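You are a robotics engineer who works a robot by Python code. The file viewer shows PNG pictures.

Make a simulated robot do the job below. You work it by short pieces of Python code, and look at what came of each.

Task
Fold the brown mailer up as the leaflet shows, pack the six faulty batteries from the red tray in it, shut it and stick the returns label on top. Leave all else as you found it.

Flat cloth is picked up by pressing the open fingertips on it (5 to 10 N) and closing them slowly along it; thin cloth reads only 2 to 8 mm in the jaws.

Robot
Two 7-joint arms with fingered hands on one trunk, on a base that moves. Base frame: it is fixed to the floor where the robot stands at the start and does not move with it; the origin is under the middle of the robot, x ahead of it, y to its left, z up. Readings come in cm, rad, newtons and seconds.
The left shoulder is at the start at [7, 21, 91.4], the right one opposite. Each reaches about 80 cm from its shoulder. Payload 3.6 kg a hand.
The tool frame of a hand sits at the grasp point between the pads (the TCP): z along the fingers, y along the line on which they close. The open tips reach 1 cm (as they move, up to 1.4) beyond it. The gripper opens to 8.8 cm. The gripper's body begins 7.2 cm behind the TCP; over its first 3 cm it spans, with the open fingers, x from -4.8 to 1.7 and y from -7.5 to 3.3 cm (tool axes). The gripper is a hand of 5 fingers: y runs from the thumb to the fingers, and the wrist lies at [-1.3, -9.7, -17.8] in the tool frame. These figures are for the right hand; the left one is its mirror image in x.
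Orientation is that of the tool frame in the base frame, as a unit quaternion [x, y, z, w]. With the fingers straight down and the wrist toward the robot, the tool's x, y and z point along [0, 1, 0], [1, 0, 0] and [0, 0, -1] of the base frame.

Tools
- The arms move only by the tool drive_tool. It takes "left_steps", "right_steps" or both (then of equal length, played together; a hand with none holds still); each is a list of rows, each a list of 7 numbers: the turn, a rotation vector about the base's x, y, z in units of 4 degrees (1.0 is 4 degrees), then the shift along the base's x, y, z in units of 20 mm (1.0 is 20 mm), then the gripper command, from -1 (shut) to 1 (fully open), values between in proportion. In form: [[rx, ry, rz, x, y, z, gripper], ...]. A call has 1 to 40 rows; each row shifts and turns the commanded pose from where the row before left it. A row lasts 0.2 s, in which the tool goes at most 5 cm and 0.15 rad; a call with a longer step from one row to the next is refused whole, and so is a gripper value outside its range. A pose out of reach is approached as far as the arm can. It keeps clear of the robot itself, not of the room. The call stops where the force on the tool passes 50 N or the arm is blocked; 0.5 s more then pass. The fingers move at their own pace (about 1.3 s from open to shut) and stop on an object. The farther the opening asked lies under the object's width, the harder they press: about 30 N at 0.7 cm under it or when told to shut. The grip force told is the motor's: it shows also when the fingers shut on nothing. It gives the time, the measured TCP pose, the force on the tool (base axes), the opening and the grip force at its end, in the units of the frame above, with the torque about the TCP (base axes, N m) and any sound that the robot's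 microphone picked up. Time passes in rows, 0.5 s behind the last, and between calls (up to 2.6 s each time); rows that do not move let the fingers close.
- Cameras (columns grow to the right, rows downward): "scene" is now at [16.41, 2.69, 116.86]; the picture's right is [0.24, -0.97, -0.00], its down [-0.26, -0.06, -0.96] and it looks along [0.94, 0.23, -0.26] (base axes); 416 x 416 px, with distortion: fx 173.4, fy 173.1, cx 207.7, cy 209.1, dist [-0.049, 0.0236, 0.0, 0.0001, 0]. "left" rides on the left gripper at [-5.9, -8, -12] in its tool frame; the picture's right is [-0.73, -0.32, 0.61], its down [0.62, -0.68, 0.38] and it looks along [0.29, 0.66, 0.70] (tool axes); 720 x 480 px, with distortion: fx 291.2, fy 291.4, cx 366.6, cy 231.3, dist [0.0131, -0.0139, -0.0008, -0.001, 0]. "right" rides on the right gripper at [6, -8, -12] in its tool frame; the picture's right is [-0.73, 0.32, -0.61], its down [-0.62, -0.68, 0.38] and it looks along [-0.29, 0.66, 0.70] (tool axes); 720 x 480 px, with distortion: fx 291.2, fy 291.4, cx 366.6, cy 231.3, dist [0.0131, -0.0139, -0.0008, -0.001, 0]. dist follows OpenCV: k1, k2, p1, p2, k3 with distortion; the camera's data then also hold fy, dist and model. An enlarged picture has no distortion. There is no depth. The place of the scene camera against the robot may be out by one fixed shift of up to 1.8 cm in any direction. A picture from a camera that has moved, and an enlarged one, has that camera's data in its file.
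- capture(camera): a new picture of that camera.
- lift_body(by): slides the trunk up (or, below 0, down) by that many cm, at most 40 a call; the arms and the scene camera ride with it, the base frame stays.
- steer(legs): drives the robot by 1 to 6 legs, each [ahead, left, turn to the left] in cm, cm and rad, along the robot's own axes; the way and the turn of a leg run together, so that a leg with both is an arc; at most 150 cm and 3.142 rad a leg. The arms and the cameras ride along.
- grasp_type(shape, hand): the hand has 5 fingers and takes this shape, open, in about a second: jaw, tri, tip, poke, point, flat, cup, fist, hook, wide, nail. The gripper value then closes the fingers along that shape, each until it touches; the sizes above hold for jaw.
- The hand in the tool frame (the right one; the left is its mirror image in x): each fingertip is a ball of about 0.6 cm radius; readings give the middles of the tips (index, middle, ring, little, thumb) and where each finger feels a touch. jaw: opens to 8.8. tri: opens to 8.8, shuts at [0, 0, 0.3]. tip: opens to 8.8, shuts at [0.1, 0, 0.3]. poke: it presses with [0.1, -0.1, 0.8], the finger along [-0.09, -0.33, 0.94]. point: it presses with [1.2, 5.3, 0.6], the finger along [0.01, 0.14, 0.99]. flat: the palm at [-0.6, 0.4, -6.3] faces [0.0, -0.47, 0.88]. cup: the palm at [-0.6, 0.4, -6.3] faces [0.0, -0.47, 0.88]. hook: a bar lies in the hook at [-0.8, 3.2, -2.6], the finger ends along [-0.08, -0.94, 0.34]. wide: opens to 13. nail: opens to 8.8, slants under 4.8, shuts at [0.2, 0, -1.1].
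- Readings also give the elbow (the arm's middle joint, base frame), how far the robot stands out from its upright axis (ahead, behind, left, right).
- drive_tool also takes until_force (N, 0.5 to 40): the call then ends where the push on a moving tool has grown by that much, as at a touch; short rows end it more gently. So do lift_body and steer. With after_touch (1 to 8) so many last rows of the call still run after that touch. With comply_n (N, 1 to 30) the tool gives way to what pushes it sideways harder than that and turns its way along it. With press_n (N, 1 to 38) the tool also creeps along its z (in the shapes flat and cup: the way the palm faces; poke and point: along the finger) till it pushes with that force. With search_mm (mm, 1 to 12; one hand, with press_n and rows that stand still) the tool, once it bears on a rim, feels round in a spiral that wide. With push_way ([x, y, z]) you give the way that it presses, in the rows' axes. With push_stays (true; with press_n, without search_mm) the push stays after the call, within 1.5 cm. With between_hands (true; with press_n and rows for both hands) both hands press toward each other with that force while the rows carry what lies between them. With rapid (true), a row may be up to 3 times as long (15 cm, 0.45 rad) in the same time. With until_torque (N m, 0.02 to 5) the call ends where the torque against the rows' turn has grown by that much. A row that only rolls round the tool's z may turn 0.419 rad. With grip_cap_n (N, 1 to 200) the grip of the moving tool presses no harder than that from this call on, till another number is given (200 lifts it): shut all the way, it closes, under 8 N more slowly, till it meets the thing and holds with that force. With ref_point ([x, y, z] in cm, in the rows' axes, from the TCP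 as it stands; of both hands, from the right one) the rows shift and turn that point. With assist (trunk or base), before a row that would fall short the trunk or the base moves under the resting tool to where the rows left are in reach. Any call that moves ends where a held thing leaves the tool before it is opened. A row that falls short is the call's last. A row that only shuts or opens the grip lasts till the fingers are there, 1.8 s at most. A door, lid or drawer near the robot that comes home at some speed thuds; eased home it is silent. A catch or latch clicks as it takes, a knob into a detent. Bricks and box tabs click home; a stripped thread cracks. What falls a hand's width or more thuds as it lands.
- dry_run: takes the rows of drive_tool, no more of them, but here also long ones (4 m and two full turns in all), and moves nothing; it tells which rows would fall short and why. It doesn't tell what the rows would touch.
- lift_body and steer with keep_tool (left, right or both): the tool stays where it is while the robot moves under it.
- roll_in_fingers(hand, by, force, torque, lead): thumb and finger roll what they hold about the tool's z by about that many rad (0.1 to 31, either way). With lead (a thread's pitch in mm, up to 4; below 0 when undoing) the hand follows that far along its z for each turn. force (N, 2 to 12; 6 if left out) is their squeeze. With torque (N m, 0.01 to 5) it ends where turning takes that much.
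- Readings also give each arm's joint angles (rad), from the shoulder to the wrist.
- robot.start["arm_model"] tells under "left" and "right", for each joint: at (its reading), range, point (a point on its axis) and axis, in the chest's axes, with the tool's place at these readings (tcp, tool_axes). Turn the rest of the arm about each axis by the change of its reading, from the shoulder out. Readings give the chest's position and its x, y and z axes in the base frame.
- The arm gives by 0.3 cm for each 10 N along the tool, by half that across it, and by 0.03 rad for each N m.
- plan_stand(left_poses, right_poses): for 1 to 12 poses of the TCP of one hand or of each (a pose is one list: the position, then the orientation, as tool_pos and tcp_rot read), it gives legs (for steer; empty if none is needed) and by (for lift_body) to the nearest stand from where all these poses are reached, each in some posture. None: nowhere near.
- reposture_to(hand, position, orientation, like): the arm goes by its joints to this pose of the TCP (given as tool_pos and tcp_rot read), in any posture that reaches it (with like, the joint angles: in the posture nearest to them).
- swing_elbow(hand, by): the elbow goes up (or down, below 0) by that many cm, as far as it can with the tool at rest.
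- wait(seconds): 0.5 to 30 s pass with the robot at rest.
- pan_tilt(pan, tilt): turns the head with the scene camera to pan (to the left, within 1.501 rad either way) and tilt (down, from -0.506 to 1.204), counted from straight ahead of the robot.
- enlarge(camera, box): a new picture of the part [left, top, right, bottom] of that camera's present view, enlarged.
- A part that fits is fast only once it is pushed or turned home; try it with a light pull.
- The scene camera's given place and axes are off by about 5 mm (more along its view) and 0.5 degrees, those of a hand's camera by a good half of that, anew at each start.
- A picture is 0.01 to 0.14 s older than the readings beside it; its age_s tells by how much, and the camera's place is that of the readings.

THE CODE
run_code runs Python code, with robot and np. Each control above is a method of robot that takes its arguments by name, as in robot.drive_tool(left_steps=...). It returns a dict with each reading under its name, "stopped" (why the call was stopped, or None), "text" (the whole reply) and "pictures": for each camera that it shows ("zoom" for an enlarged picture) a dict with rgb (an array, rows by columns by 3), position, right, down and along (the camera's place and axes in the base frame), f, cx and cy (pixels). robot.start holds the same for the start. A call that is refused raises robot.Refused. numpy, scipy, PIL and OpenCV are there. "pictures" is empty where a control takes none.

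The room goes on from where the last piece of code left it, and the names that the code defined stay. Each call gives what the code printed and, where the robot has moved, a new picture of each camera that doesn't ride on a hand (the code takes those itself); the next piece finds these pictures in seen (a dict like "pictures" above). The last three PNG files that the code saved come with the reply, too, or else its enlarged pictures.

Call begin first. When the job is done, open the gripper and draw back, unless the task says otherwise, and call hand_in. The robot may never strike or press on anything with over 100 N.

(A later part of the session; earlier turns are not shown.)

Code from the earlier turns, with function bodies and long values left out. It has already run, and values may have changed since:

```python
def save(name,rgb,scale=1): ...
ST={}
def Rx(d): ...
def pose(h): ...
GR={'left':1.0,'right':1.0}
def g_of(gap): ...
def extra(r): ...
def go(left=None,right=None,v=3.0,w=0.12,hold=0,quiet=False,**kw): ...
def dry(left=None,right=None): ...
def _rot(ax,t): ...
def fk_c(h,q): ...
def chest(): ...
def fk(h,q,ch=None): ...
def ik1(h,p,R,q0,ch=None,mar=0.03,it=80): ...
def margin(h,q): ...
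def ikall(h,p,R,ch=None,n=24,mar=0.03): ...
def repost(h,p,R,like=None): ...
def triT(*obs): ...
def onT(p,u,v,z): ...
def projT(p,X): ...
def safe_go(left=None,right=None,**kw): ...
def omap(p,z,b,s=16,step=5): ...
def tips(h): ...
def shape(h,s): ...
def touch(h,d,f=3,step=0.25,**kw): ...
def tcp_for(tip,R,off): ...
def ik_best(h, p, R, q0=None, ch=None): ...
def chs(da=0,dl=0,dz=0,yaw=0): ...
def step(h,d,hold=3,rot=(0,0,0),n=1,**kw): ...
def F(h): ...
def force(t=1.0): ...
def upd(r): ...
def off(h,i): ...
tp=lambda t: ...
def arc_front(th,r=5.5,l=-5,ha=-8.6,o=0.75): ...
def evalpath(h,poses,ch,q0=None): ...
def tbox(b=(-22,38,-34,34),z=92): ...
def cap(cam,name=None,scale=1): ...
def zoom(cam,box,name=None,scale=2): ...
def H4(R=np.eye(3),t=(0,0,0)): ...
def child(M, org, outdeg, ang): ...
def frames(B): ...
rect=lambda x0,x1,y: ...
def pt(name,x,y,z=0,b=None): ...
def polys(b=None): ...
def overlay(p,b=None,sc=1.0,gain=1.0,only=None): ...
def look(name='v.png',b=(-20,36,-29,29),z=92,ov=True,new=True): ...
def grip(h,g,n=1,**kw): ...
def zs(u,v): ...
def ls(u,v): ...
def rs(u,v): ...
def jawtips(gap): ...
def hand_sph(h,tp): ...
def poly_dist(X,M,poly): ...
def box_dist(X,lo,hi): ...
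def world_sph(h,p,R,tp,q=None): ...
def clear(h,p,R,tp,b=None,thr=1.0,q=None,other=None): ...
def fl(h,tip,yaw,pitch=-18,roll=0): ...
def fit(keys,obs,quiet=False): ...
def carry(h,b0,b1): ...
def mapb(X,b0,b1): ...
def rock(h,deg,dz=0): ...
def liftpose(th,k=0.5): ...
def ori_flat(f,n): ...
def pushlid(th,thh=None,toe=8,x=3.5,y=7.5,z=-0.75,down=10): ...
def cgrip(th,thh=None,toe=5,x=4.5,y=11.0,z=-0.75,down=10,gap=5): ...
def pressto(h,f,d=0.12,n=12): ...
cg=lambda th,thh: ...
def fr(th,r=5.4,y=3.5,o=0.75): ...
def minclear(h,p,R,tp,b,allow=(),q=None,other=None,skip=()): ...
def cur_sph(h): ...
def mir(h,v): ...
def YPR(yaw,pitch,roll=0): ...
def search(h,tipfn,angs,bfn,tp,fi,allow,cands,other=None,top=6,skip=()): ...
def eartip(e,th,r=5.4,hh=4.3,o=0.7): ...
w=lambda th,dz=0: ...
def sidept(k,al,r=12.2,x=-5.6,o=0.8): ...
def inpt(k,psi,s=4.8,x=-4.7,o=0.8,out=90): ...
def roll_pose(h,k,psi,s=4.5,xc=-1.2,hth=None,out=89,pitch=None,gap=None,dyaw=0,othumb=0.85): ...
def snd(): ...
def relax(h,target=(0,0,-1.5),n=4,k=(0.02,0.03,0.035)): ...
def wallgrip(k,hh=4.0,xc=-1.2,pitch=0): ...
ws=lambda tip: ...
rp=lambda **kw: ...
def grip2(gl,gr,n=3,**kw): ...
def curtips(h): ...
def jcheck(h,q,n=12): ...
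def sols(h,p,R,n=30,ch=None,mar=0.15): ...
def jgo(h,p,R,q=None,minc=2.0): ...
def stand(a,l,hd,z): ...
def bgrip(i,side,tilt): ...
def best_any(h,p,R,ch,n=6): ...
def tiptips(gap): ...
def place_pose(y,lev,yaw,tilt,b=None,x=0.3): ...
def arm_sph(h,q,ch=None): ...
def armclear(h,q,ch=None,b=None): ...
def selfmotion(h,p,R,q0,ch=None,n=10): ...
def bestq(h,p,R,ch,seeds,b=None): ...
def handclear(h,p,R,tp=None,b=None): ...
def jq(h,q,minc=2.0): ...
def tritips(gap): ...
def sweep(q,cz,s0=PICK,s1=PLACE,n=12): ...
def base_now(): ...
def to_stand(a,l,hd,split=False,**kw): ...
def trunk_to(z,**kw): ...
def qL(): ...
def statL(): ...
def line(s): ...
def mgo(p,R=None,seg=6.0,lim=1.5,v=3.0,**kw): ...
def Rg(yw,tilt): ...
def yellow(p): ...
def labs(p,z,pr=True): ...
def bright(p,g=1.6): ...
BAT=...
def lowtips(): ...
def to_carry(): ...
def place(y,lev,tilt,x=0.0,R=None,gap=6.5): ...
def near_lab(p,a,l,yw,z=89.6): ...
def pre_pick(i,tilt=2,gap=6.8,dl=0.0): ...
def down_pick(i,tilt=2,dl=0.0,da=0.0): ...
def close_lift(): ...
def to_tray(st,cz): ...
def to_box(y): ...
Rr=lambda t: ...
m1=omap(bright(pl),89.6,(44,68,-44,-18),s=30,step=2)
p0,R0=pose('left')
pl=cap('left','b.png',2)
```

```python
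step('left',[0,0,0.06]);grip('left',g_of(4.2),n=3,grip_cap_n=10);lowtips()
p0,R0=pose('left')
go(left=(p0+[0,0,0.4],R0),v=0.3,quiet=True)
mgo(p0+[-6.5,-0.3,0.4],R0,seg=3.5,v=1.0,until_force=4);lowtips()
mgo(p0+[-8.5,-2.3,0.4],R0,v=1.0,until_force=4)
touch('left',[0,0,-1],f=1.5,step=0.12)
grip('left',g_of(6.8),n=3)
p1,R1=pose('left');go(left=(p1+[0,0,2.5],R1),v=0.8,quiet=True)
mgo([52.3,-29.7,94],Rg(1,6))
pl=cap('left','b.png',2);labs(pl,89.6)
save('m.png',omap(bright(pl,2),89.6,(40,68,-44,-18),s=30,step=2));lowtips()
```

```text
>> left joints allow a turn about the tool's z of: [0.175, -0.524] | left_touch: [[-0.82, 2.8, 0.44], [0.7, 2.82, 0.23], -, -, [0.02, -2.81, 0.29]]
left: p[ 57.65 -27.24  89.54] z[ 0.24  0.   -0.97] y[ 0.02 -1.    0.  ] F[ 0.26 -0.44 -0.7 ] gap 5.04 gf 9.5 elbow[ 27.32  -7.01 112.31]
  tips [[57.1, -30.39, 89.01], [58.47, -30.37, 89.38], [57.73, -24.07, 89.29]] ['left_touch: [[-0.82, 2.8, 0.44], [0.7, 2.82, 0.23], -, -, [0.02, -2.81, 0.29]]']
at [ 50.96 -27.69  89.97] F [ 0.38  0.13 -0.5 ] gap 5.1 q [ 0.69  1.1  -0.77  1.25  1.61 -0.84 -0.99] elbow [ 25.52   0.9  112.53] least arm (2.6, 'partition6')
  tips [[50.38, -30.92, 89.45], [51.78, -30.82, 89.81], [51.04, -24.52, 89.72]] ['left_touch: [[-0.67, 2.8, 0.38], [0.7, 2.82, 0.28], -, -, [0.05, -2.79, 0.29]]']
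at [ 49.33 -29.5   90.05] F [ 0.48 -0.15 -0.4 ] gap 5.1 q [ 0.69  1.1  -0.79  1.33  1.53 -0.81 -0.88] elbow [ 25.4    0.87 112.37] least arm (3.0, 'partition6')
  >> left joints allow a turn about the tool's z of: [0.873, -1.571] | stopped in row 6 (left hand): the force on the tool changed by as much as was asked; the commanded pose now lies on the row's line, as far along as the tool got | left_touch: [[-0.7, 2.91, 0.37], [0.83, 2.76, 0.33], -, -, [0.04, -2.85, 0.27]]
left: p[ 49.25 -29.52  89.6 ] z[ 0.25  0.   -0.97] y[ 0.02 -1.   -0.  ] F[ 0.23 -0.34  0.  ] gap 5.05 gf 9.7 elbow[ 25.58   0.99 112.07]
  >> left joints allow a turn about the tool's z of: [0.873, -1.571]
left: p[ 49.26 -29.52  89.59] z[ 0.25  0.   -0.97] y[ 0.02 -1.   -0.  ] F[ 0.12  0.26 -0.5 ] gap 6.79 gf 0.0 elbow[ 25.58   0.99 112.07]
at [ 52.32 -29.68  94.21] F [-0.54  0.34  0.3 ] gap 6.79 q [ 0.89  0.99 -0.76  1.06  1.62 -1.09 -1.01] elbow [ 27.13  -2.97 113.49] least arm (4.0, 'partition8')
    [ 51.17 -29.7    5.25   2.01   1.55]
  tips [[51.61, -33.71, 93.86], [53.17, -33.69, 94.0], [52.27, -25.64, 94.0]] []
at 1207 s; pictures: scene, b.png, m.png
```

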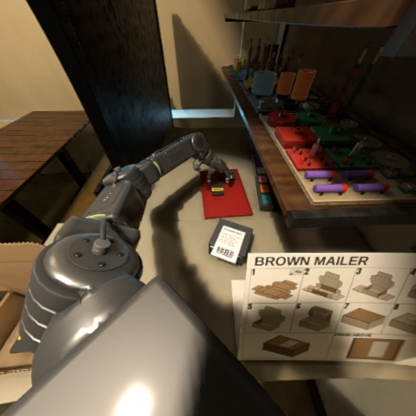

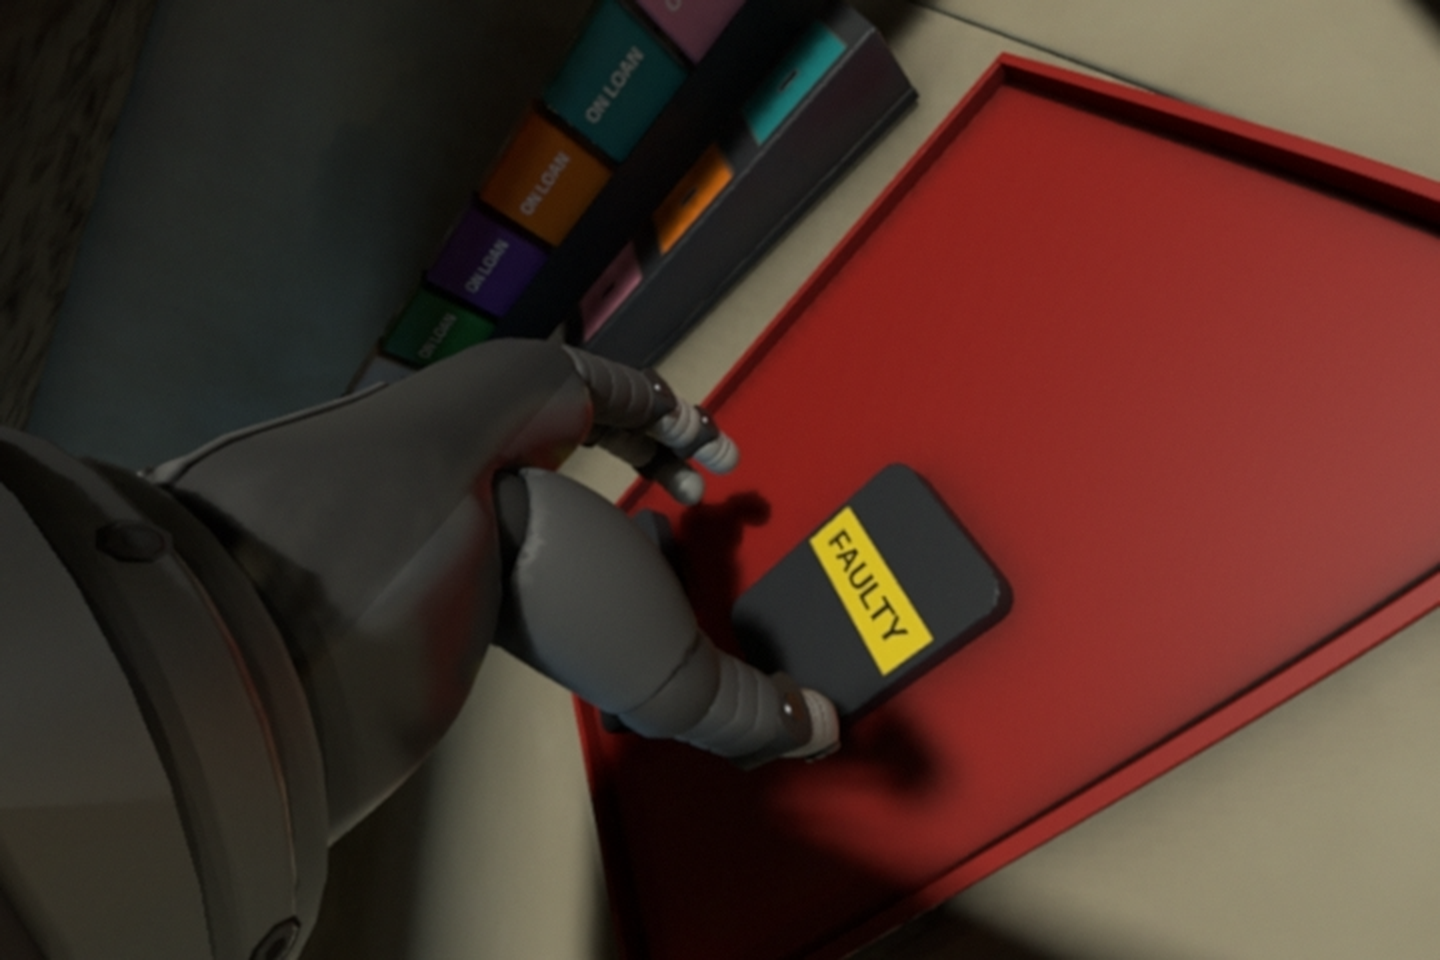

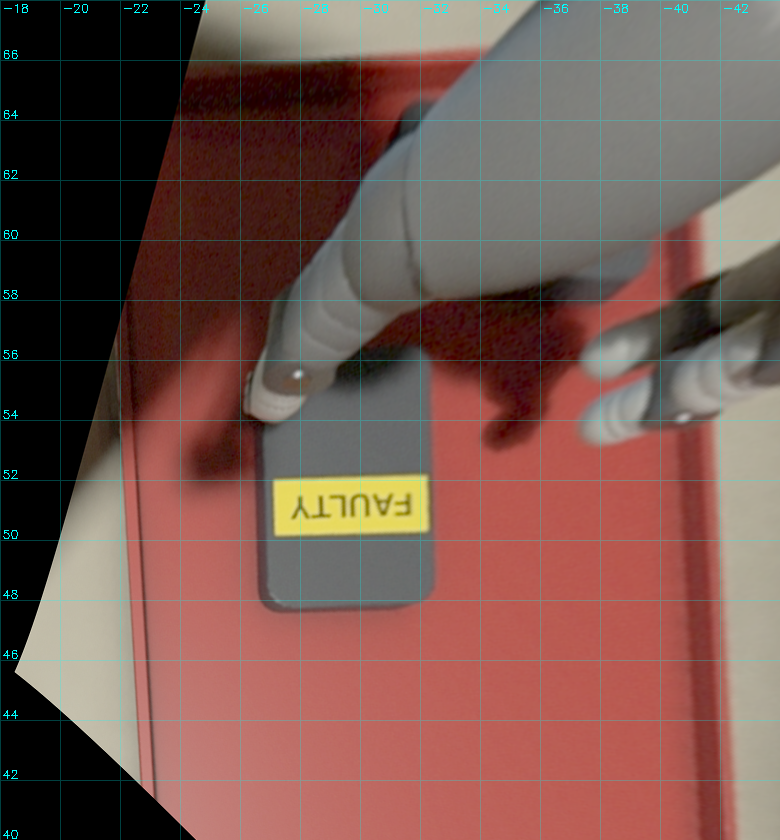

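```python
BAT[5]=(52.15,-29.6,1.5)
zl=down_pick(5,tilt=5);assert zl<89.25
close_lift()
to_box(-4.1)
place(-4.1,2,5,gap=6.2)
look('v.png',b=(-16,16,0,35),z=92)
```

```text
at [ 52.2  -29.76  90.82] F [-0.11  0.92  0.8 ] gap 6.79 q [ 0.85  0.94 -0.75  0.97  1.63 -1.06 -1.07] elbow [ 26.61  -4.23 112.17] least arm (4.9, 'partition8')
  >> left joints allow a turn about the tool's z of: [0.349, -1.92] | stopped in row 14 (left hand): the force on the tool changed by as much as was asked; the commanded pose now lies on the row's line, as far along as the tool got | left_touch: [[-1.01, 4.29, 0.91], [0.36, 4.08, 1.03], -, -, -]
left: p[ 52.29 -29.6   89.33] z[ 0.09  0.   -1.  ] y[ 0.02 -1.    0.  ] F[0.4  0.36 1.4 ] gap 6.78 gf 0.1 elbow[ 26.93  -4.53 111.36]
  tips [[51.73, -33.62, 88.94], [53.07, -33.57, 89.11], [52.2, -25.56, 89.11]] ['left_touch: [[-1.01, 4.29, 0.91], [0.36, 4.08, 1.03], -, -, -]']
  >> left joints allow a turn about the tool's z of: [0.349, -1.745] | left_touch: [[-0.86, 2.77, 0.38], [0.73, 2.69, 0.39], -, -, [0.04, -2.93, 0.29]]
left: p[ 52.06 -29.69  89.38] z[ 0.09  0.   -1.  ] y[ 0.02 -1.    0.  ] F[ 0.85 -0.02  1.9 ] gap 5.02 gf 12.0 elbow[ 26.82  -4.53 111.7 ]
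  tips [[51.47, -32.83, 89.02], [52.88, -32.72, 89.12], [51.95, -26.37, 89.01]] ['left_touch: [[-0.86, 2.77, 0.38], [0.73, 2.69, 0.39], -, -, [0.04, -2.93, 0.29]]']
  >> left joints allow a turn about the tool's z of: [0.349, -1.745] | left_touch: [[-0.72, 2.75, 0.38], [0.67, 2.67, 0.35], -, -, [0.09, -2.89, 0.29]]
left: p[ 52.05 -29.65  92.32] z[ 0.09  0.   -1.  ] y[ 0.02 -1.    0.  ] F[ 1.12 -0.45 -1.6 ] gap 5.06 gf 11.5 elbow[ 26.92  -3.91 112.36]
  tips [[51.44, -32.75, 91.86], [52.87, -32.68, 92.06], [52.14, -26.37, 91.98]] ['left_touch: [[-0.72, 2.75, 0.38], [0.67, 2.67, 0.35], -, -, [0.09, -2.89, 0.29]]']
at [ 51.99 -29.61  97.06] F [-0.11 -0.89 -1.1 ] gap 5.06 q [ 0.91  1.01 -0.72  1.09  1.6  -1.16 -0.94] elbow [ 27.31  -3.   114.08] least arm (3.7, 'partition8')
at [ 51.15 -32.08  98.92] F [ 0.   0.  -0.9] gap 5.06 q [ 0.92  1.02 -0.74  1.23  1.52 -1.12 -0.85] elbow [ 27.48  -2.62 114.49] least arm (3.5, 'partition8')
chest [-20.71 -19.48 132.02] None
base [-27.89 -12.64 -44.77] chest [-27.3  -13.06 131.92] stopped None
  q [ 0.81  0.95 -0.77  1.11  1.55 -0.95 -0.98] margin 0.46 elbow [ 19.79   3.08 120.1 ] arm (4.6, 'tuck10') hand (9, '')
chest [-27.44 -12.83 138.4 ] None
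at [ 34.35 -22.71 121.03] F [ 0.24  0.83 -0.4 ] gap 5.06 q [ 0.79  1.35 -0.66  1.84  1.54 -1.08 -0.47] elbow [ 18.21  12.6  134.28] least arm (3.9, 'partition4')
sweep ((5.8, 'partition3'), (4.24, 'tuck/thumb'))
base [-59.39  19.67 -45.58] chest [-59.27  19.39 138.25] stopped None
at [ -1.52  13.17 120.32] F [ 0.09  0.35 -1.1 ] gap 5.06 q [ 0.67  1.59 -0.68  2.    1.72 -0.91 -0.46] elbow [-16.1   48.91 138.73] least arm (20.7, 'tuck0')
at [ -0.97  13.28 102.31] F [-0.48  0.47 -0.5 ] gap 5.06 q [ 0.43  1.36 -0.85  1.74  1.66 -0.61 -0.69] elbow [-14.99  46.73 131.19] least arm (6.4, 'tuck0')
  tips [[-1.68, 10.19, 101.87], [-0.23, 10.23, 102.03], [-1.02, 16.67, 102.04]] ['left_touch: [[-0.71, 2.69, 0.46], [0.69, 2.7, 0.34], -, -, [0.0, -2.9, 0.28]]']
model clear (1.27, 'r2R/f1')
at [ 0.06 12.92 99.58] F [ 0.11 -0.6  -0.3 ] gap 5.06 q [ 0.43  1.29 -0.86  1.64  1.64 -0.61 -0.75] elbow [-14.83  45.31 129.21] least arm (5.0, 'tuck0')
at [ 0.   13.47 92.62] F [ 0.08 -0.82 -1.3 ] gap 5.06 q [ 0.38  1.15 -0.9   1.45  1.7  -0.53 -0.94] elbow [-15.64  43.17 125.53] least arm (4.7, 'tuck0')
  >> left joints allow a turn about the tool's z of: [2.269, -0.175] | stopped in row 10 (left hand): the force on the tool changed by as much as was asked; the commanded pose now lies on the row's line, as far along as the tool got | left_touch: [[-0.71, 2.69, 0.39], [0.71, 2.72, 0.32], -, -, [0.0, -2.96, 0.31]]
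left: p[ 0.01 13.31 91.76] z[ 0.09  0.   -1.  ] y[-0. -1. -0.] F[-0.91 -0.43 -0.4 ] gap 5.03 gf 12.5 elbow[-15.9   43.21 124.98]
  tips [[-0.65, 10.31, 91.21], [0.75, 10.26, 91.48], [-0.04, 16.7, 91.51]] ['left_touch: [[-0.71, 2.69, 0.39], [0.71, 2.72, 0.32], -, -, [0.0, -2.96, 0.31]]']
  >> left joints allow a turn about the tool's z of: [2.269, -0.175]
left: p[-0.02 13.29 91.77] z[ 0.09  0.   -1.  ] y[-0. -1. -0.] F[-0.34 -0.54  0.7 ] gap 6.32 gf 0.0 elbow[-15.9   43.21 124.98]
  tips [[-0.69, 9.53, 91.4], [0.66, 9.63, 91.43], [0.04, 17.04, 91.51]] []
at [ -1.15  13.22 103.61] F [-0.32 -0.01  0.2 ] gap 6.32 q [ 0.44  1.39 -0.84  1.78  1.61 -0.62 -0.63] elbow [-15.25  46.57 132.3 ] least arm (5.5, 'tuck0')
at 1248 s; pictures: scene, v.png
```

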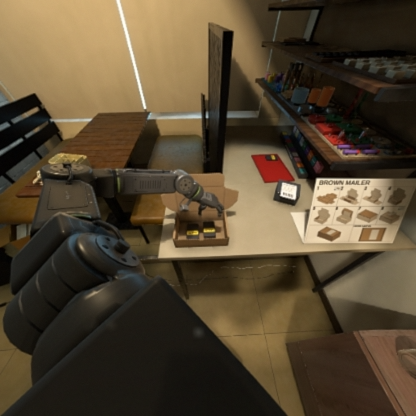

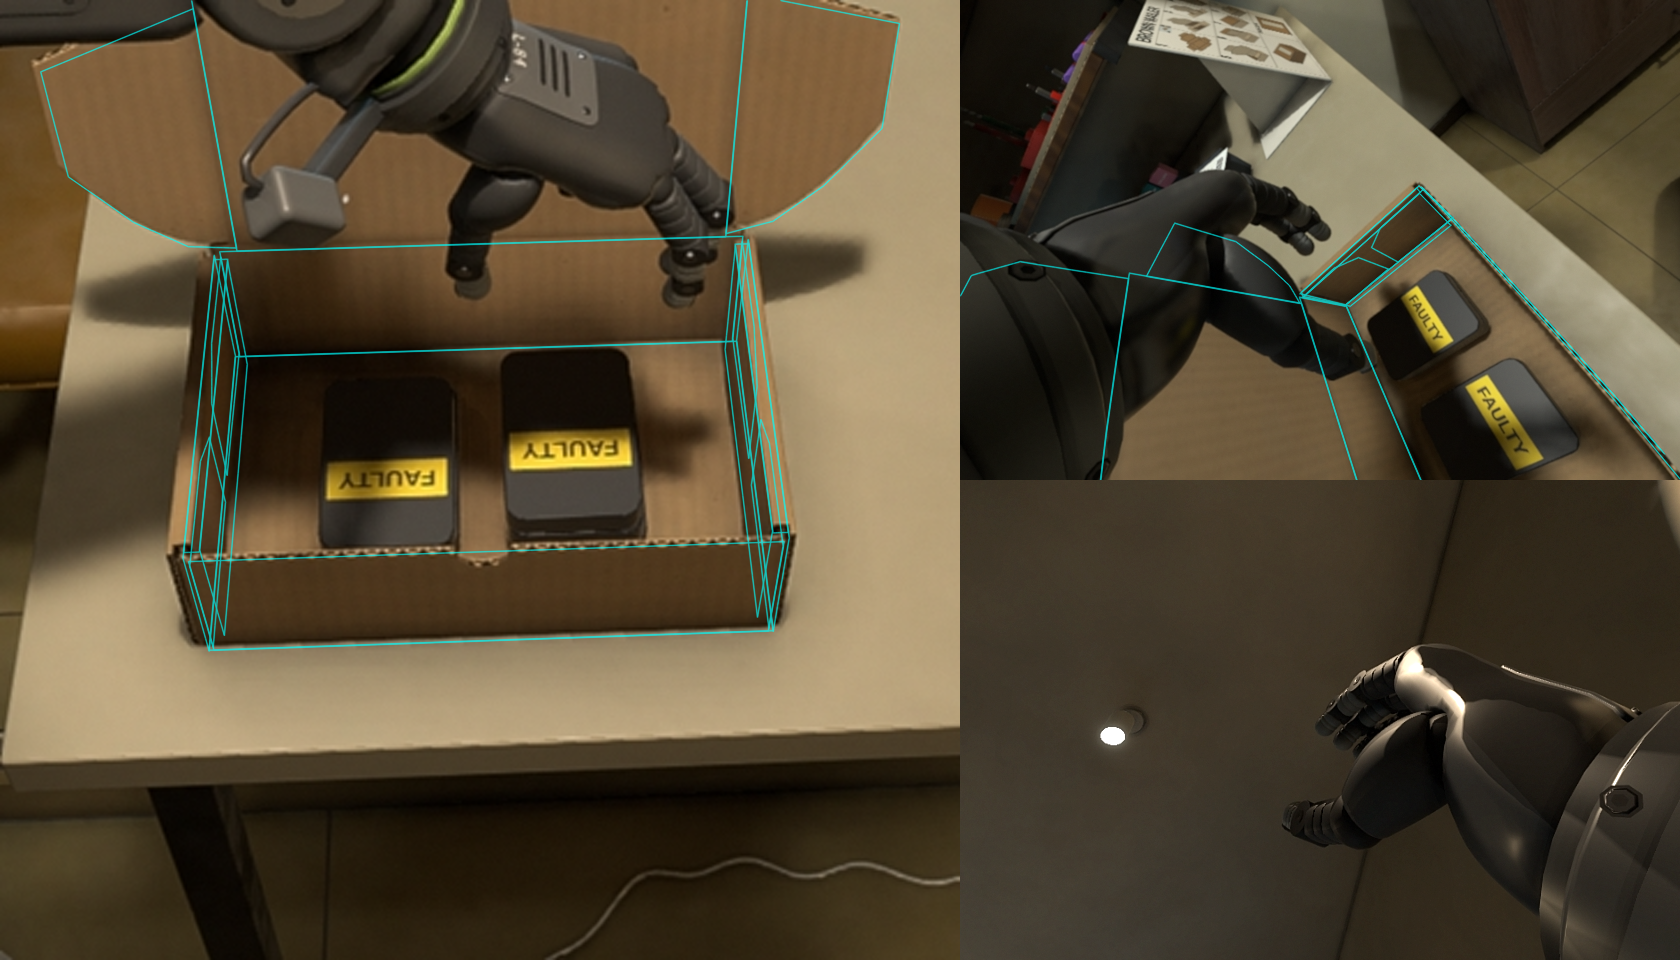

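```python
to_tray(line(0.5),127)
mgo([53,-31,96],YPR(-50,-3))
mgo([55,-31,95],YPR(-3,-3));statL()
a0,l0,h0=base_now();to_stand(-20.8,-19.0,-49.5,split=True,keep_tool='left');statL()
trunk_to(122,keep_tool='left');statL()
GR['left']=g_of(7.0)
mgo([60.3,-33.2,93.0],YPR(-2.6,-2));statL()
pl=cap('left','b.png',2);labs(pl,89.6)
save('m.png',omap(bright(pl,2),89.45,(52,70,-44,-20),s=40,step=2));lowtips()
```

```text
at [ -1.37  12.58 120.97] F [-0.01  0.32  0.2 ] gap 6.32 q [ 0.64  1.57 -0.63  2.01  1.66 -0.92 -0.43] elbow [-15.55  49.07 138.57] least arm (11.4, 'tuck0')
at [  2.47   9.31 121.11] F [ 0.32 -0.31 -0.3 ] gap 6.32 q [ 0.73  1.35 -0.59  1.84  1.52 -1.08 -0.45] elbow [-13.5   45.07 133.81] least arm (19.9, 'tuck1')
sweep ((6.0, 'partition3'), (4.37, 'tuck/thumb'))
base [-28.67 -12.42 -45.  ] chest [-27.94 -12.71 138.43] stopped None
at [ 40.99 -25.84 109.94] F [0.  0.  0.5] gap 6.32 q [ 0.74  1.03 -0.67  1.36  1.46 -1.02 -0.78] elbow [ 19.09   5.56 127.4 ] least arm (4.9, 'partition4')
at [ 44.   -24.95  99.84] F [-0.79  0.14 -0.5 ] gap 6.32 q [ 0.68  0.86 -0.65  1.01  1.5  -0.89 -1.13] elbow [ 18.15   2.09 123.36] least arm (5.2, 'partition4')
  q [ 0.79  0.93 -0.92  1.01  1.69 -0.78 -1.13] margin 0.63 elbow [ 19.41   2.63 125.82] arm (5.1, 'partition4') hand (9, '')
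base [-21.01 -19.63 -45.18] chest [-20.6  -19.41 138.52] stopped None
  q [ 0.79  0.93 -0.92  1.01  1.69 -0.78 -1.13] margin 0.63 elbow [ 26.67  -4.16 125.76] arm (5.1, 'partition8') hand (6.81, 'shelf/palm')
chest [-20.49 -19.53 127.2 ] None
  q [ 0.94  1.08 -0.92  1.25  1.61 -0.95 -0.89] margin 0.46 elbow [ 27.66  -1.2  118.88] arm (2.6, 'partition8') hand (6.52, 'shelf/palm')
at [ 52.99 -30.92  95.86] F [-0.36  0.4  -0.3 ] gap 6.32 q [ 0.86  1.08 -0.95  1.28  1.25 -0.76  0.04] elbow [ 26.78  -1.03 117.7 ] least arm (2.7, 'partition8')
at [ 54.82 -30.8   94.9 ] F [-0.67  0.08 -0.5 ] gap 6.32 q [ 0.9   0.93 -0.97  1.29  0.56 -1.15  1.16] elbow [ 27.42  -5.15 115.35] least arm (3.2, 'partition8')
  q [ 0.9   0.93 -0.97  1.29  0.56 -1.15  1.16] margin 0.26 elbow [ 27.42  -5.15 115.35] arm (4.3, 'shelf0') hand (4.36, 'shelf/wrist')
base [-20.68 -18.71 -49.64] chest [-20.38 -18.89 127.03] stopped None
  q [ 0.83  1.04 -0.93  1.36  0.58 -1.15  1.2 ] margin 0.27 elbow [ 28.05  -5.17 116.53] arm (4.2, 'shelf0') hand (4.29, 'shelf/wrist')
chest [-20.4  -18.94 121.97] None
  q [ 0.9   1.08 -0.91  1.43  0.64 -1.25  1.16] margin 0.16 elbow [ 28.78  -4.23 113.25] arm (3.4, 'partition8') hand (4.24, 'shelf/wrist')
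at [ 60.24 -33.13  92.99] F [ 0.54 -0.34 -0.2 ] gap 7.12 q [ 1.01  0.88 -0.91  1.    0.63 -1.11  0.97] elbow [ 29.03 -10.55 112.29] least arm (3.2, 'shelf0')
  q [ 1.01  0.88 -0.91  1.    0.63 -1.11  0.97] margin 0.3 elbow [ 29.03 -10.55 112.29] arm (3.2, 'shelf0') hand (3.14, 'shelf/wrist')
  tips [[64.34, -33.94, 92.72], [64.39, -32.67, 92.67], [56.07, -32.97, 92.58]] []
at 1277 s; pictures: scene, b.png, m.png
```

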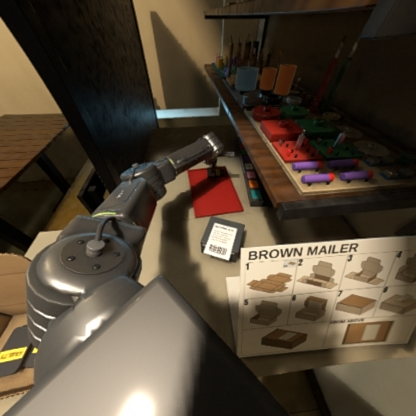

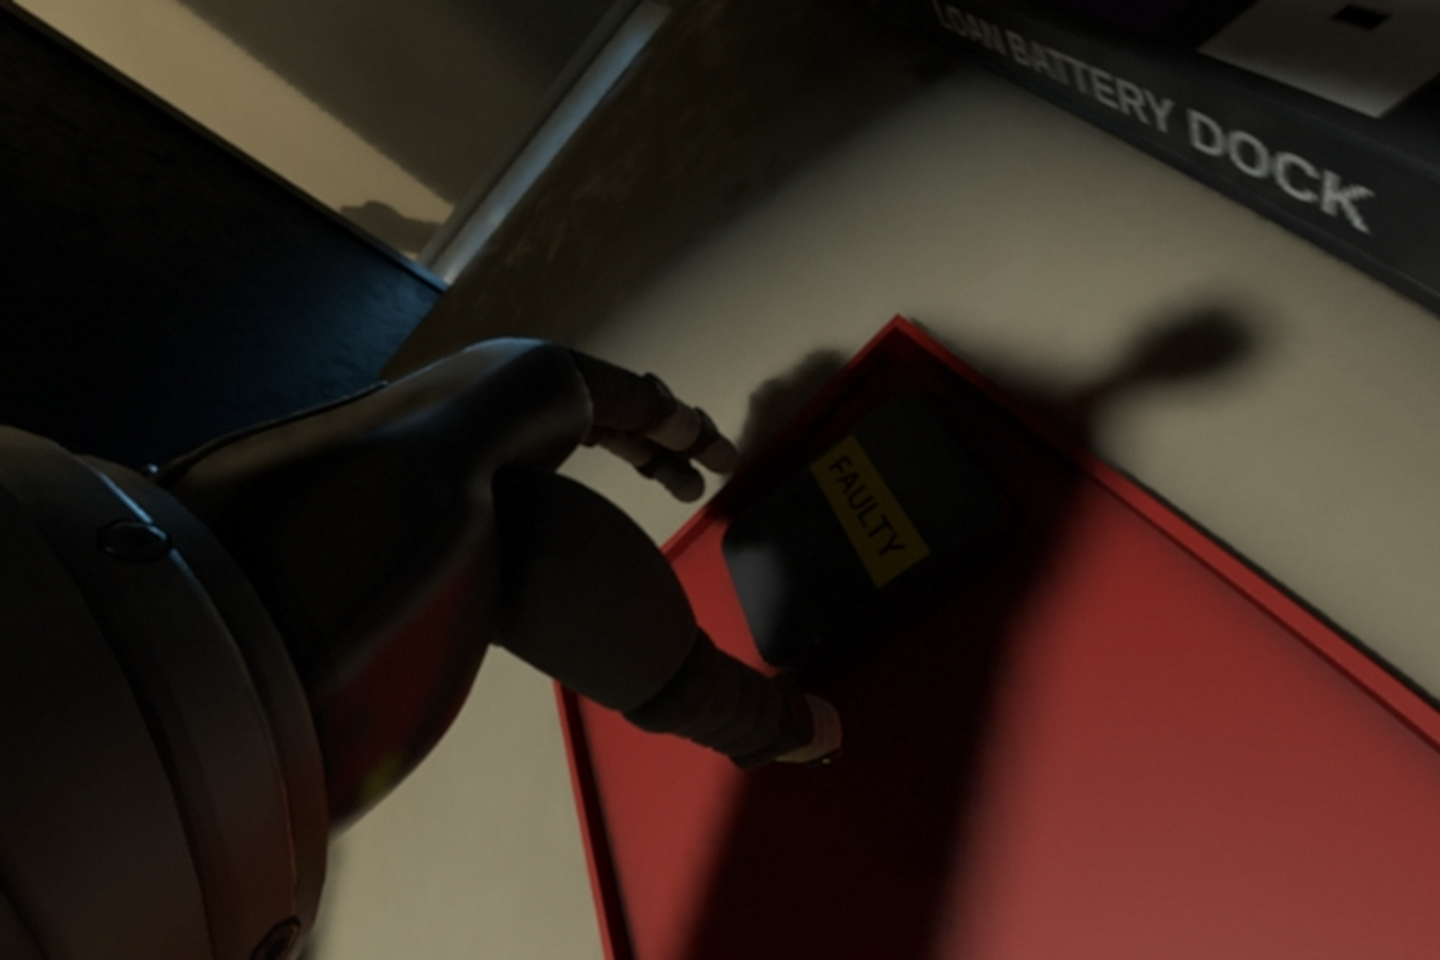

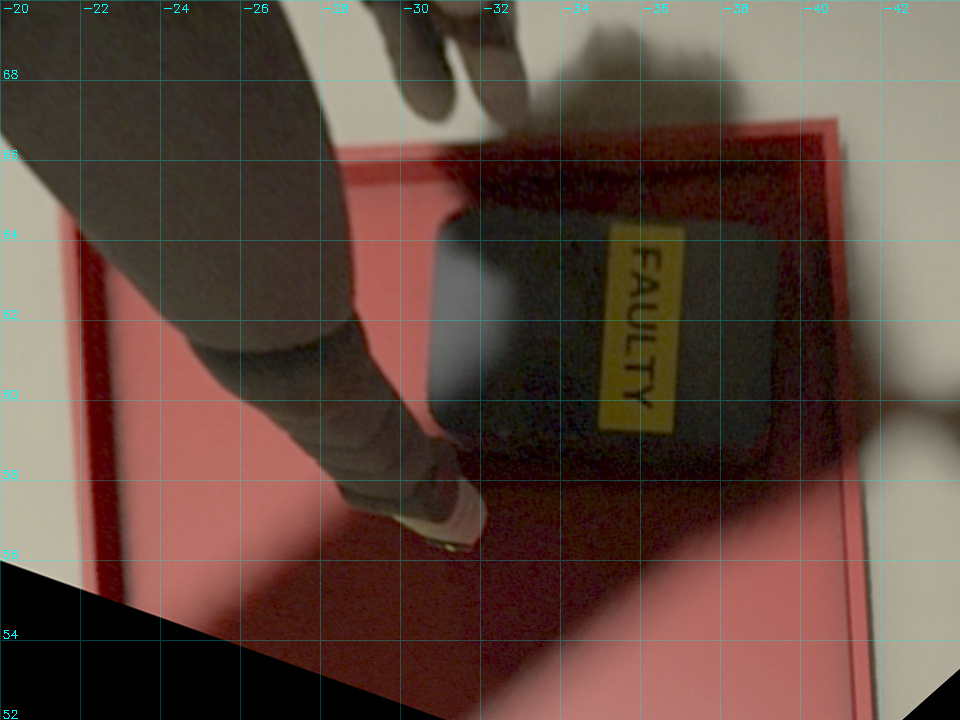

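```python
R6=YPR(-2.6,-1.5)
mgo([61.25,-34.7,91.2],R6);t=lowtips()
d=65.38-t[:2,0].mean();print(d)
p0,_=pose('left');mgo([p0[0]+d,-34.7,90.6],R6);lowtips()
touch('left',[0,0,-2.0],f=1.5,step=0.1);lowtips();statL()
pl=cap('left');save('b.png',bright(pl,1.8)['rgb'],2)
```

```text
at [ 61.19 -34.81  91.14] F [ 0.67 -0.08  0.2 ] gap 7.12 q [ 1.05  0.77 -0.92  0.81  0.61 -1.04  0.92] elbow [ 28.81 -13.93 111.89] least arm (3.3, 'shelf0')
  tips [[65.3, -35.61, 90.84], [65.34, -34.33, 90.8], [57.02, -34.66, 90.75]] []
0.06249892191895867
at [ 61.39 -34.75  90.49] F [-0.37 -0.45  0.4 ] gap 7.12 q [ 1.05  0.76 -0.92  0.78  0.61 -1.02  0.9 ] elbow [ 28.58 -14.17 111.96] least arm (3.8, 'shelf0')
  tips [[65.5, -35.55, 90.18], [65.54, -34.27, 90.14], [57.22, -34.6, 90.11]] []
  >> left joints allow a turn about the tool's z of: [0.698, -0.349] | stopped in row 15 (left hand): the force on the tool changed by as much as was asked; the commanded pose now lies on the row's line, as far along as the tool got | left_touch: [-, -, -, -, [-0.18, -4.68, 0.96]]
left: p[ 61.3  -34.83  89.31] z[ 0.03  0.   -1.  ] y[ 1.   -0.05  0.03] F[-0.64  0.3   0.6 ] gap 7.1 gf 0.1 elbow[ 28.47 -14.3  111.55]
  tips [[65.41, -35.64, 89.01], [65.45, -34.36, 88.96], [57.14, -34.67, 88.93]] ['left_touch: [-, -, -, -, [-0.18, -4.68, 0.96]]']
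  q [ 1.04  0.74 -0.92  0.75  0.6  -0.99  0.9 ] margin 0.42 elbow [ 28.47 -14.3  111.55] arm (4.8, 'shelf0') hand (3.56, 'dock/cam')
at 1282 s; pictures: scene, b.png
```

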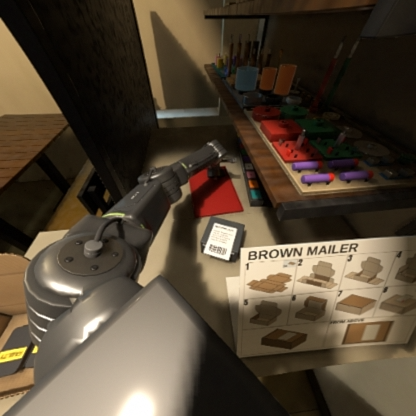

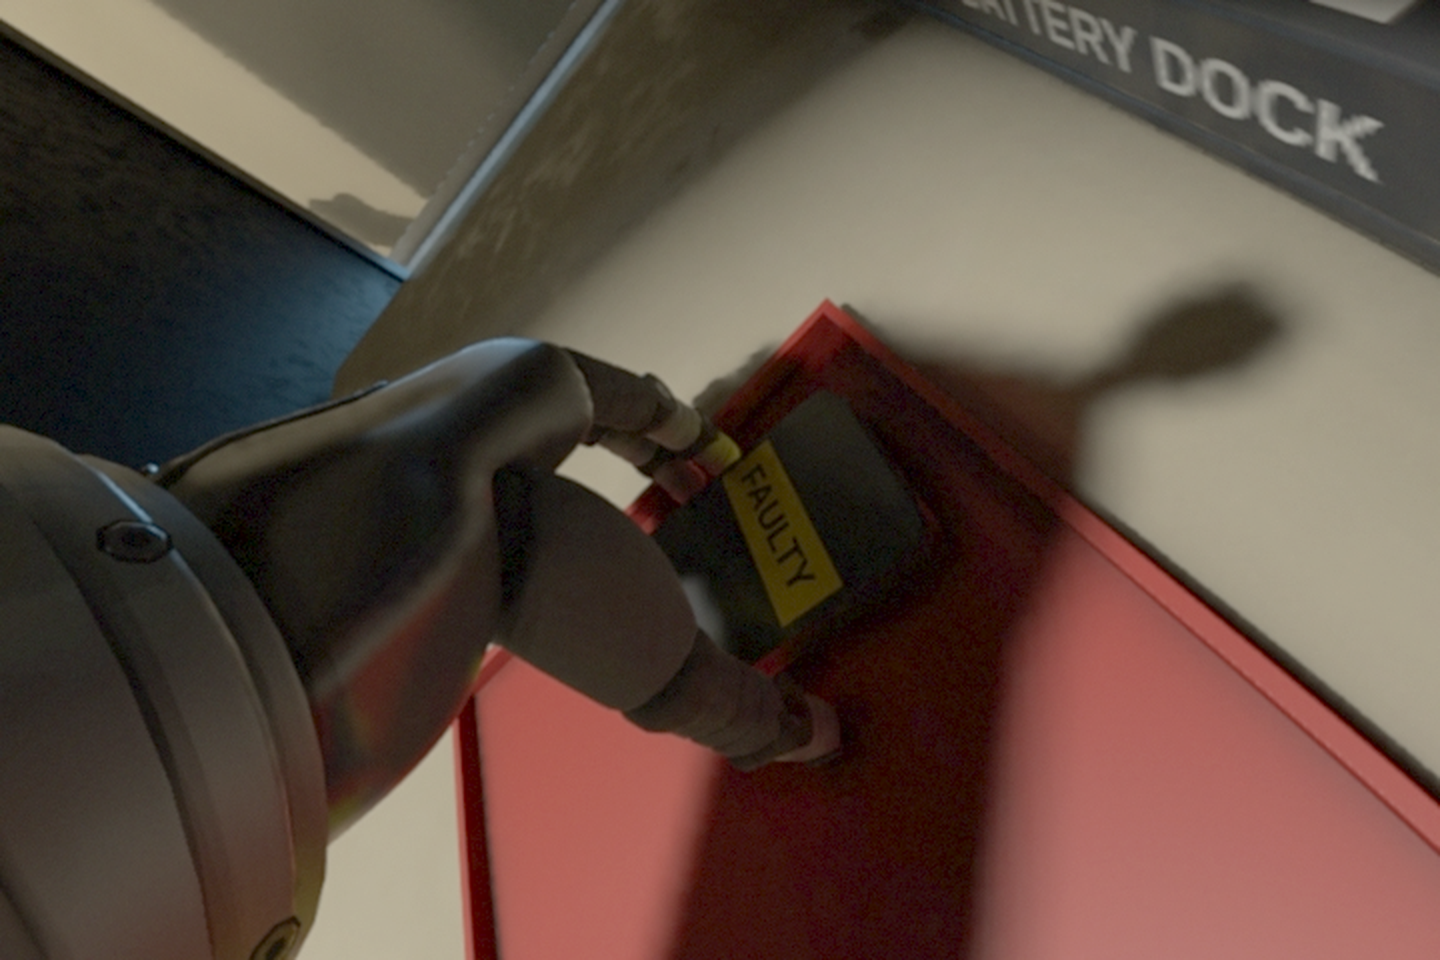

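```python
step('left',[0,0,0.06]);grip('left',g_of(4.2),n=3,grip_cap_n=12);lowtips()
p0,R0=pose('left');go(left=(p0+[0,0,1.8],R0),v=0.5,hold=2);lowtips()
assert 4.6<ST['left_finger_gap']<5.6
mgo([58.5,-31.5,92],R6)
trunk_to(126,keep_tool='left')
to_stand(-21.5,-18.7,-45,split=True,keep_tool='left');statL()
mgo([55,-32,95],YPR(-50,-2))
mgo([53,-32,97],Rg(0,8));lowtips()
to_box(3.6)
place(3.6,2,0,R=YPR(-90.3,-1.5),gap=6.2,x=-0.1)
look('v.png',b=(-16,16,0,35),z=92)
```

```text
>> left joints allow a turn about the tool's z of: [0.698, -0.349] | left_touch: [[-0.68, 2.81, 0.32], [0.69, 2.86, 0.28], -, -, [-0.02, -2.83, 0.35]]
left: p[ 61.34 -34.74  89.47] z[ 0.03  0.   -1.  ] y[ 1.   -0.05  0.03] F[ 0.27 -0.75 -0.4 ] gap 4.97 gf 12.3 elbow[ 28.41 -14.42 111.47]
  tips [[64.58, -35.61, 89.27], [64.55, -34.22, 89.28], [58.13, -34.55, 89.17]] ['left_touch: [[-0.68, 2.81, 0.32], [0.69, 2.86, 0.28], -, -, [-0.02, -2.83, 0.35]]']
  >> left joints allow a turn about the tool's z of: [0.873, -0.524] | left_touch: [[-0.68, 2.8, 0.37], [0.71, 2.8, 0.32], -, -, [0.03, -2.73, 0.3]]
left: p[ 61.31 -34.49  91.2 ] z[ 0.03  0.   -1.  ] y[ 1.   -0.05  0.03] F[ 0.18  0.7  -1.3 ] gap 4.97 gf 12.1 elbow[ 28.79 -14.05 111.92]
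  tips [[64.55, -35.37, 91.0], [64.52, -33.98, 91.01], [58.09, -34.31, 90.9]] ['left_touch: [[-0.68, 2.8, 0.37], [0.71, 2.8, 0.32], -, -, [0.03, -2.73, 0.3]]']
at [ 58.46 -31.67  91.98] F [-0.33 -0.86 -1.4 ] gap 4.97 q [ 0.92  0.95 -0.87  1.15  0.62 -1.15  1.04] elbow [ 28.87  -7.66 111.45] least arm (4.9, 'shelf0')
chest [-20.39 -19.   125.88] None
base [-20.9  -18.83 -44.72] chest [-21.1  -18.94 125.89] stopped None
  q [ 0.98  0.74 -0.93  0.91  0.57 -1.03  0.97] margin 0.38 elbow [ 26.73 -10.32 113.84] arm (4.7, 'shelf0') hand (4.71, 'shelf/wrist')
at [ 54.85 -32.08  94.84] F [ 0.67  1.4  -0.5 ] gap 5.01 q [ 0.91  0.93 -0.84  1.07  1.23 -0.85 -0.1 ] elbow [ 26.56  -4.45 114.69] least arm (4.8, 'partition8')
at [ 53.18 -32.12  96.9 ] F [-0.12 -0.57 -1.1 ] gap 5.01 q [ 0.96  0.89 -0.76  0.94  1.56 -1.1  -1.05] elbow [ 27.02  -5.88 115.47] least arm (4.7, 'partition8')
  tips [[52.46, -35.32, 96.4], [54.06, -35.34, 96.71], [53.23, -28.89, 96.68]] ['left_touch: [[-0.82, 2.75, 0.26], [0.84, 2.88, 0.26], -, -, [-0.03, -2.8, 0.31]]']
at [ 53.16 -32.18  96.94] F [-0.47 -0.17 -1.1 ] gap 5.01 q [ 0.97  0.89 -0.76  0.94  1.56 -1.1  -1.04] elbow [ 26.98  -6.05 115.86] least arm (5.6, 'partition8')
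at [ 51.   -31.87  99.05] F [-0.06 -0.44 -1.6 ] gap 5.01 q [ 0.94  1.01 -0.83  1.19  1.55 -1.04 -0.88] elbow [ 27.01  -2.26 116.58] least arm (3.7, 'partition8')
chest [-21.07 -18.95 131.8 ] None
base [-29.04 -12.1  -44.89] chest [-28.28 -12.53 131.95] stopped None
  q [ 0.85  0.94 -0.82  1.09  1.57 -0.95 -0.98] margin 0.47 elbow [ 19.38   3.03 120.37] arm (4.4, 'tuck10') hand (9, '')
chest [-28.4  -12.52 138.42] None
at [ 33.53 -22.36 121.07] F [ 0.01 -0.32 -1.1 ] gap 4.99 q [ 0.83  1.36 -0.71  1.83  1.55 -1.06 -0.47] elbow [ 17.46  13.29 134.07] least arm (4.6, 'partition4')
sweep ((6.7, 'partition3'), (4.19, 'tuck/thumb'))
base [-59.08  19.3  -44.89] chest [-59.17  18.97 138.33] stopped None
at [ -1.52  17.27 120.02] F [ 0.63  0.01 -1.2 ] gap 4.99 q [ 0.69  1.78 -0.82  2.03  1.91 -0.76 -0.65] elbow [-18.89  51.42 142.91] least arm (20.1, 'tuck0')
at [ -0.9   20.93 102.12] F [-0.75 -0.58 -1.9 ] gap 4.99 q [ 0.52  1.59 -1.14  1.76  2.13 -0.45 -1.13] elbow [-16.43  49.19 137.24] least arm (7.4, 'tuck0')
  tips [[-1.58, 17.74, 101.8], [-0.15, 17.65, 101.7], [-0.94, 24.09, 101.78]] ['left_touch: [[-0.69, 2.8, 0.23], [0.68, 2.76, 0.42], -, -, [-0.01, -2.84, 0.25]]']
model clear (1.39, 'r2L/thumb')
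at [ 0.02 20.84 99.6 ] F [ 0.68  0.77 -0.9 ] gap 4.99 q [ 0.51  1.5  -1.14  1.61  2.3  -0.54 -1.31] elbow [-15.32  47.81 134.53] least arm (4.6, 'tuck0')
at [-0.04 20.91 92.85] F [-0.22  0.03 -1.2 ] gap 4.99 q [ 0.41  1.33 -1.12  1.41  2.38 -0.51 -1.49] elbow [-15.21  46.12 129.72] least arm (2.7, 'fL0')
  >> left joints allow a turn about the tool's z of: [2.094, -0.349] | stopped in row 11 (left hand): the force on the tool changed by as much as was asked; the commanded pose now lies on the row's line, as far along as the tool got | left_touch: [[-0.71, 2.8, 0.27], [0.66, 2.9, 0.38], -, -, [0.0, -2.77, 0.29]]
left: p[ 0.15 20.8  91.79] z[-0.   -0.03 -1.  ] y[-0.   -1.    0.03] F[-0.25 -0.19  0.9 ] gap 4.97 gf 11.9 elbow[-15.18  45.56 128.93]
  tips [[-0.55, 17.61, 91.6], [0.87, 17.51, 91.4], [0.1, 23.95, 91.37]] ['left_touch: [[-0.71, 2.8, 0.27], [0.66, 2.9, 0.38], -, -, [0.0, -2.77, 0.29]]']
  >> left joints allow a turn about the tool's z of: [2.094, -0.349]
left: p[ 0.14 20.81 91.79] z[-0.   -0.03 -1.  ] y[-0.   -1.    0.03] F[-0.13  0.06 -0.1 ] gap 6.03 gf 0.1 elbow[-15.18  45.56 128.93]
  tips [[-0.65, 17.06, 91.52], [0.77, 17.16, 91.52], [0.1, 24.61, 91.49]] []
at [ -0.88  20.73 103.83] F [0.09 0.03 0.1 ] gap 6.08 q [ 0.48  1.6  -1.06  1.74  2.25 -0.55 -1.19] elbow [-16.48  49.2  137.38] least arm (5.0, 'tuck0')
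at 1328 s; pictures: scene, v.png
```

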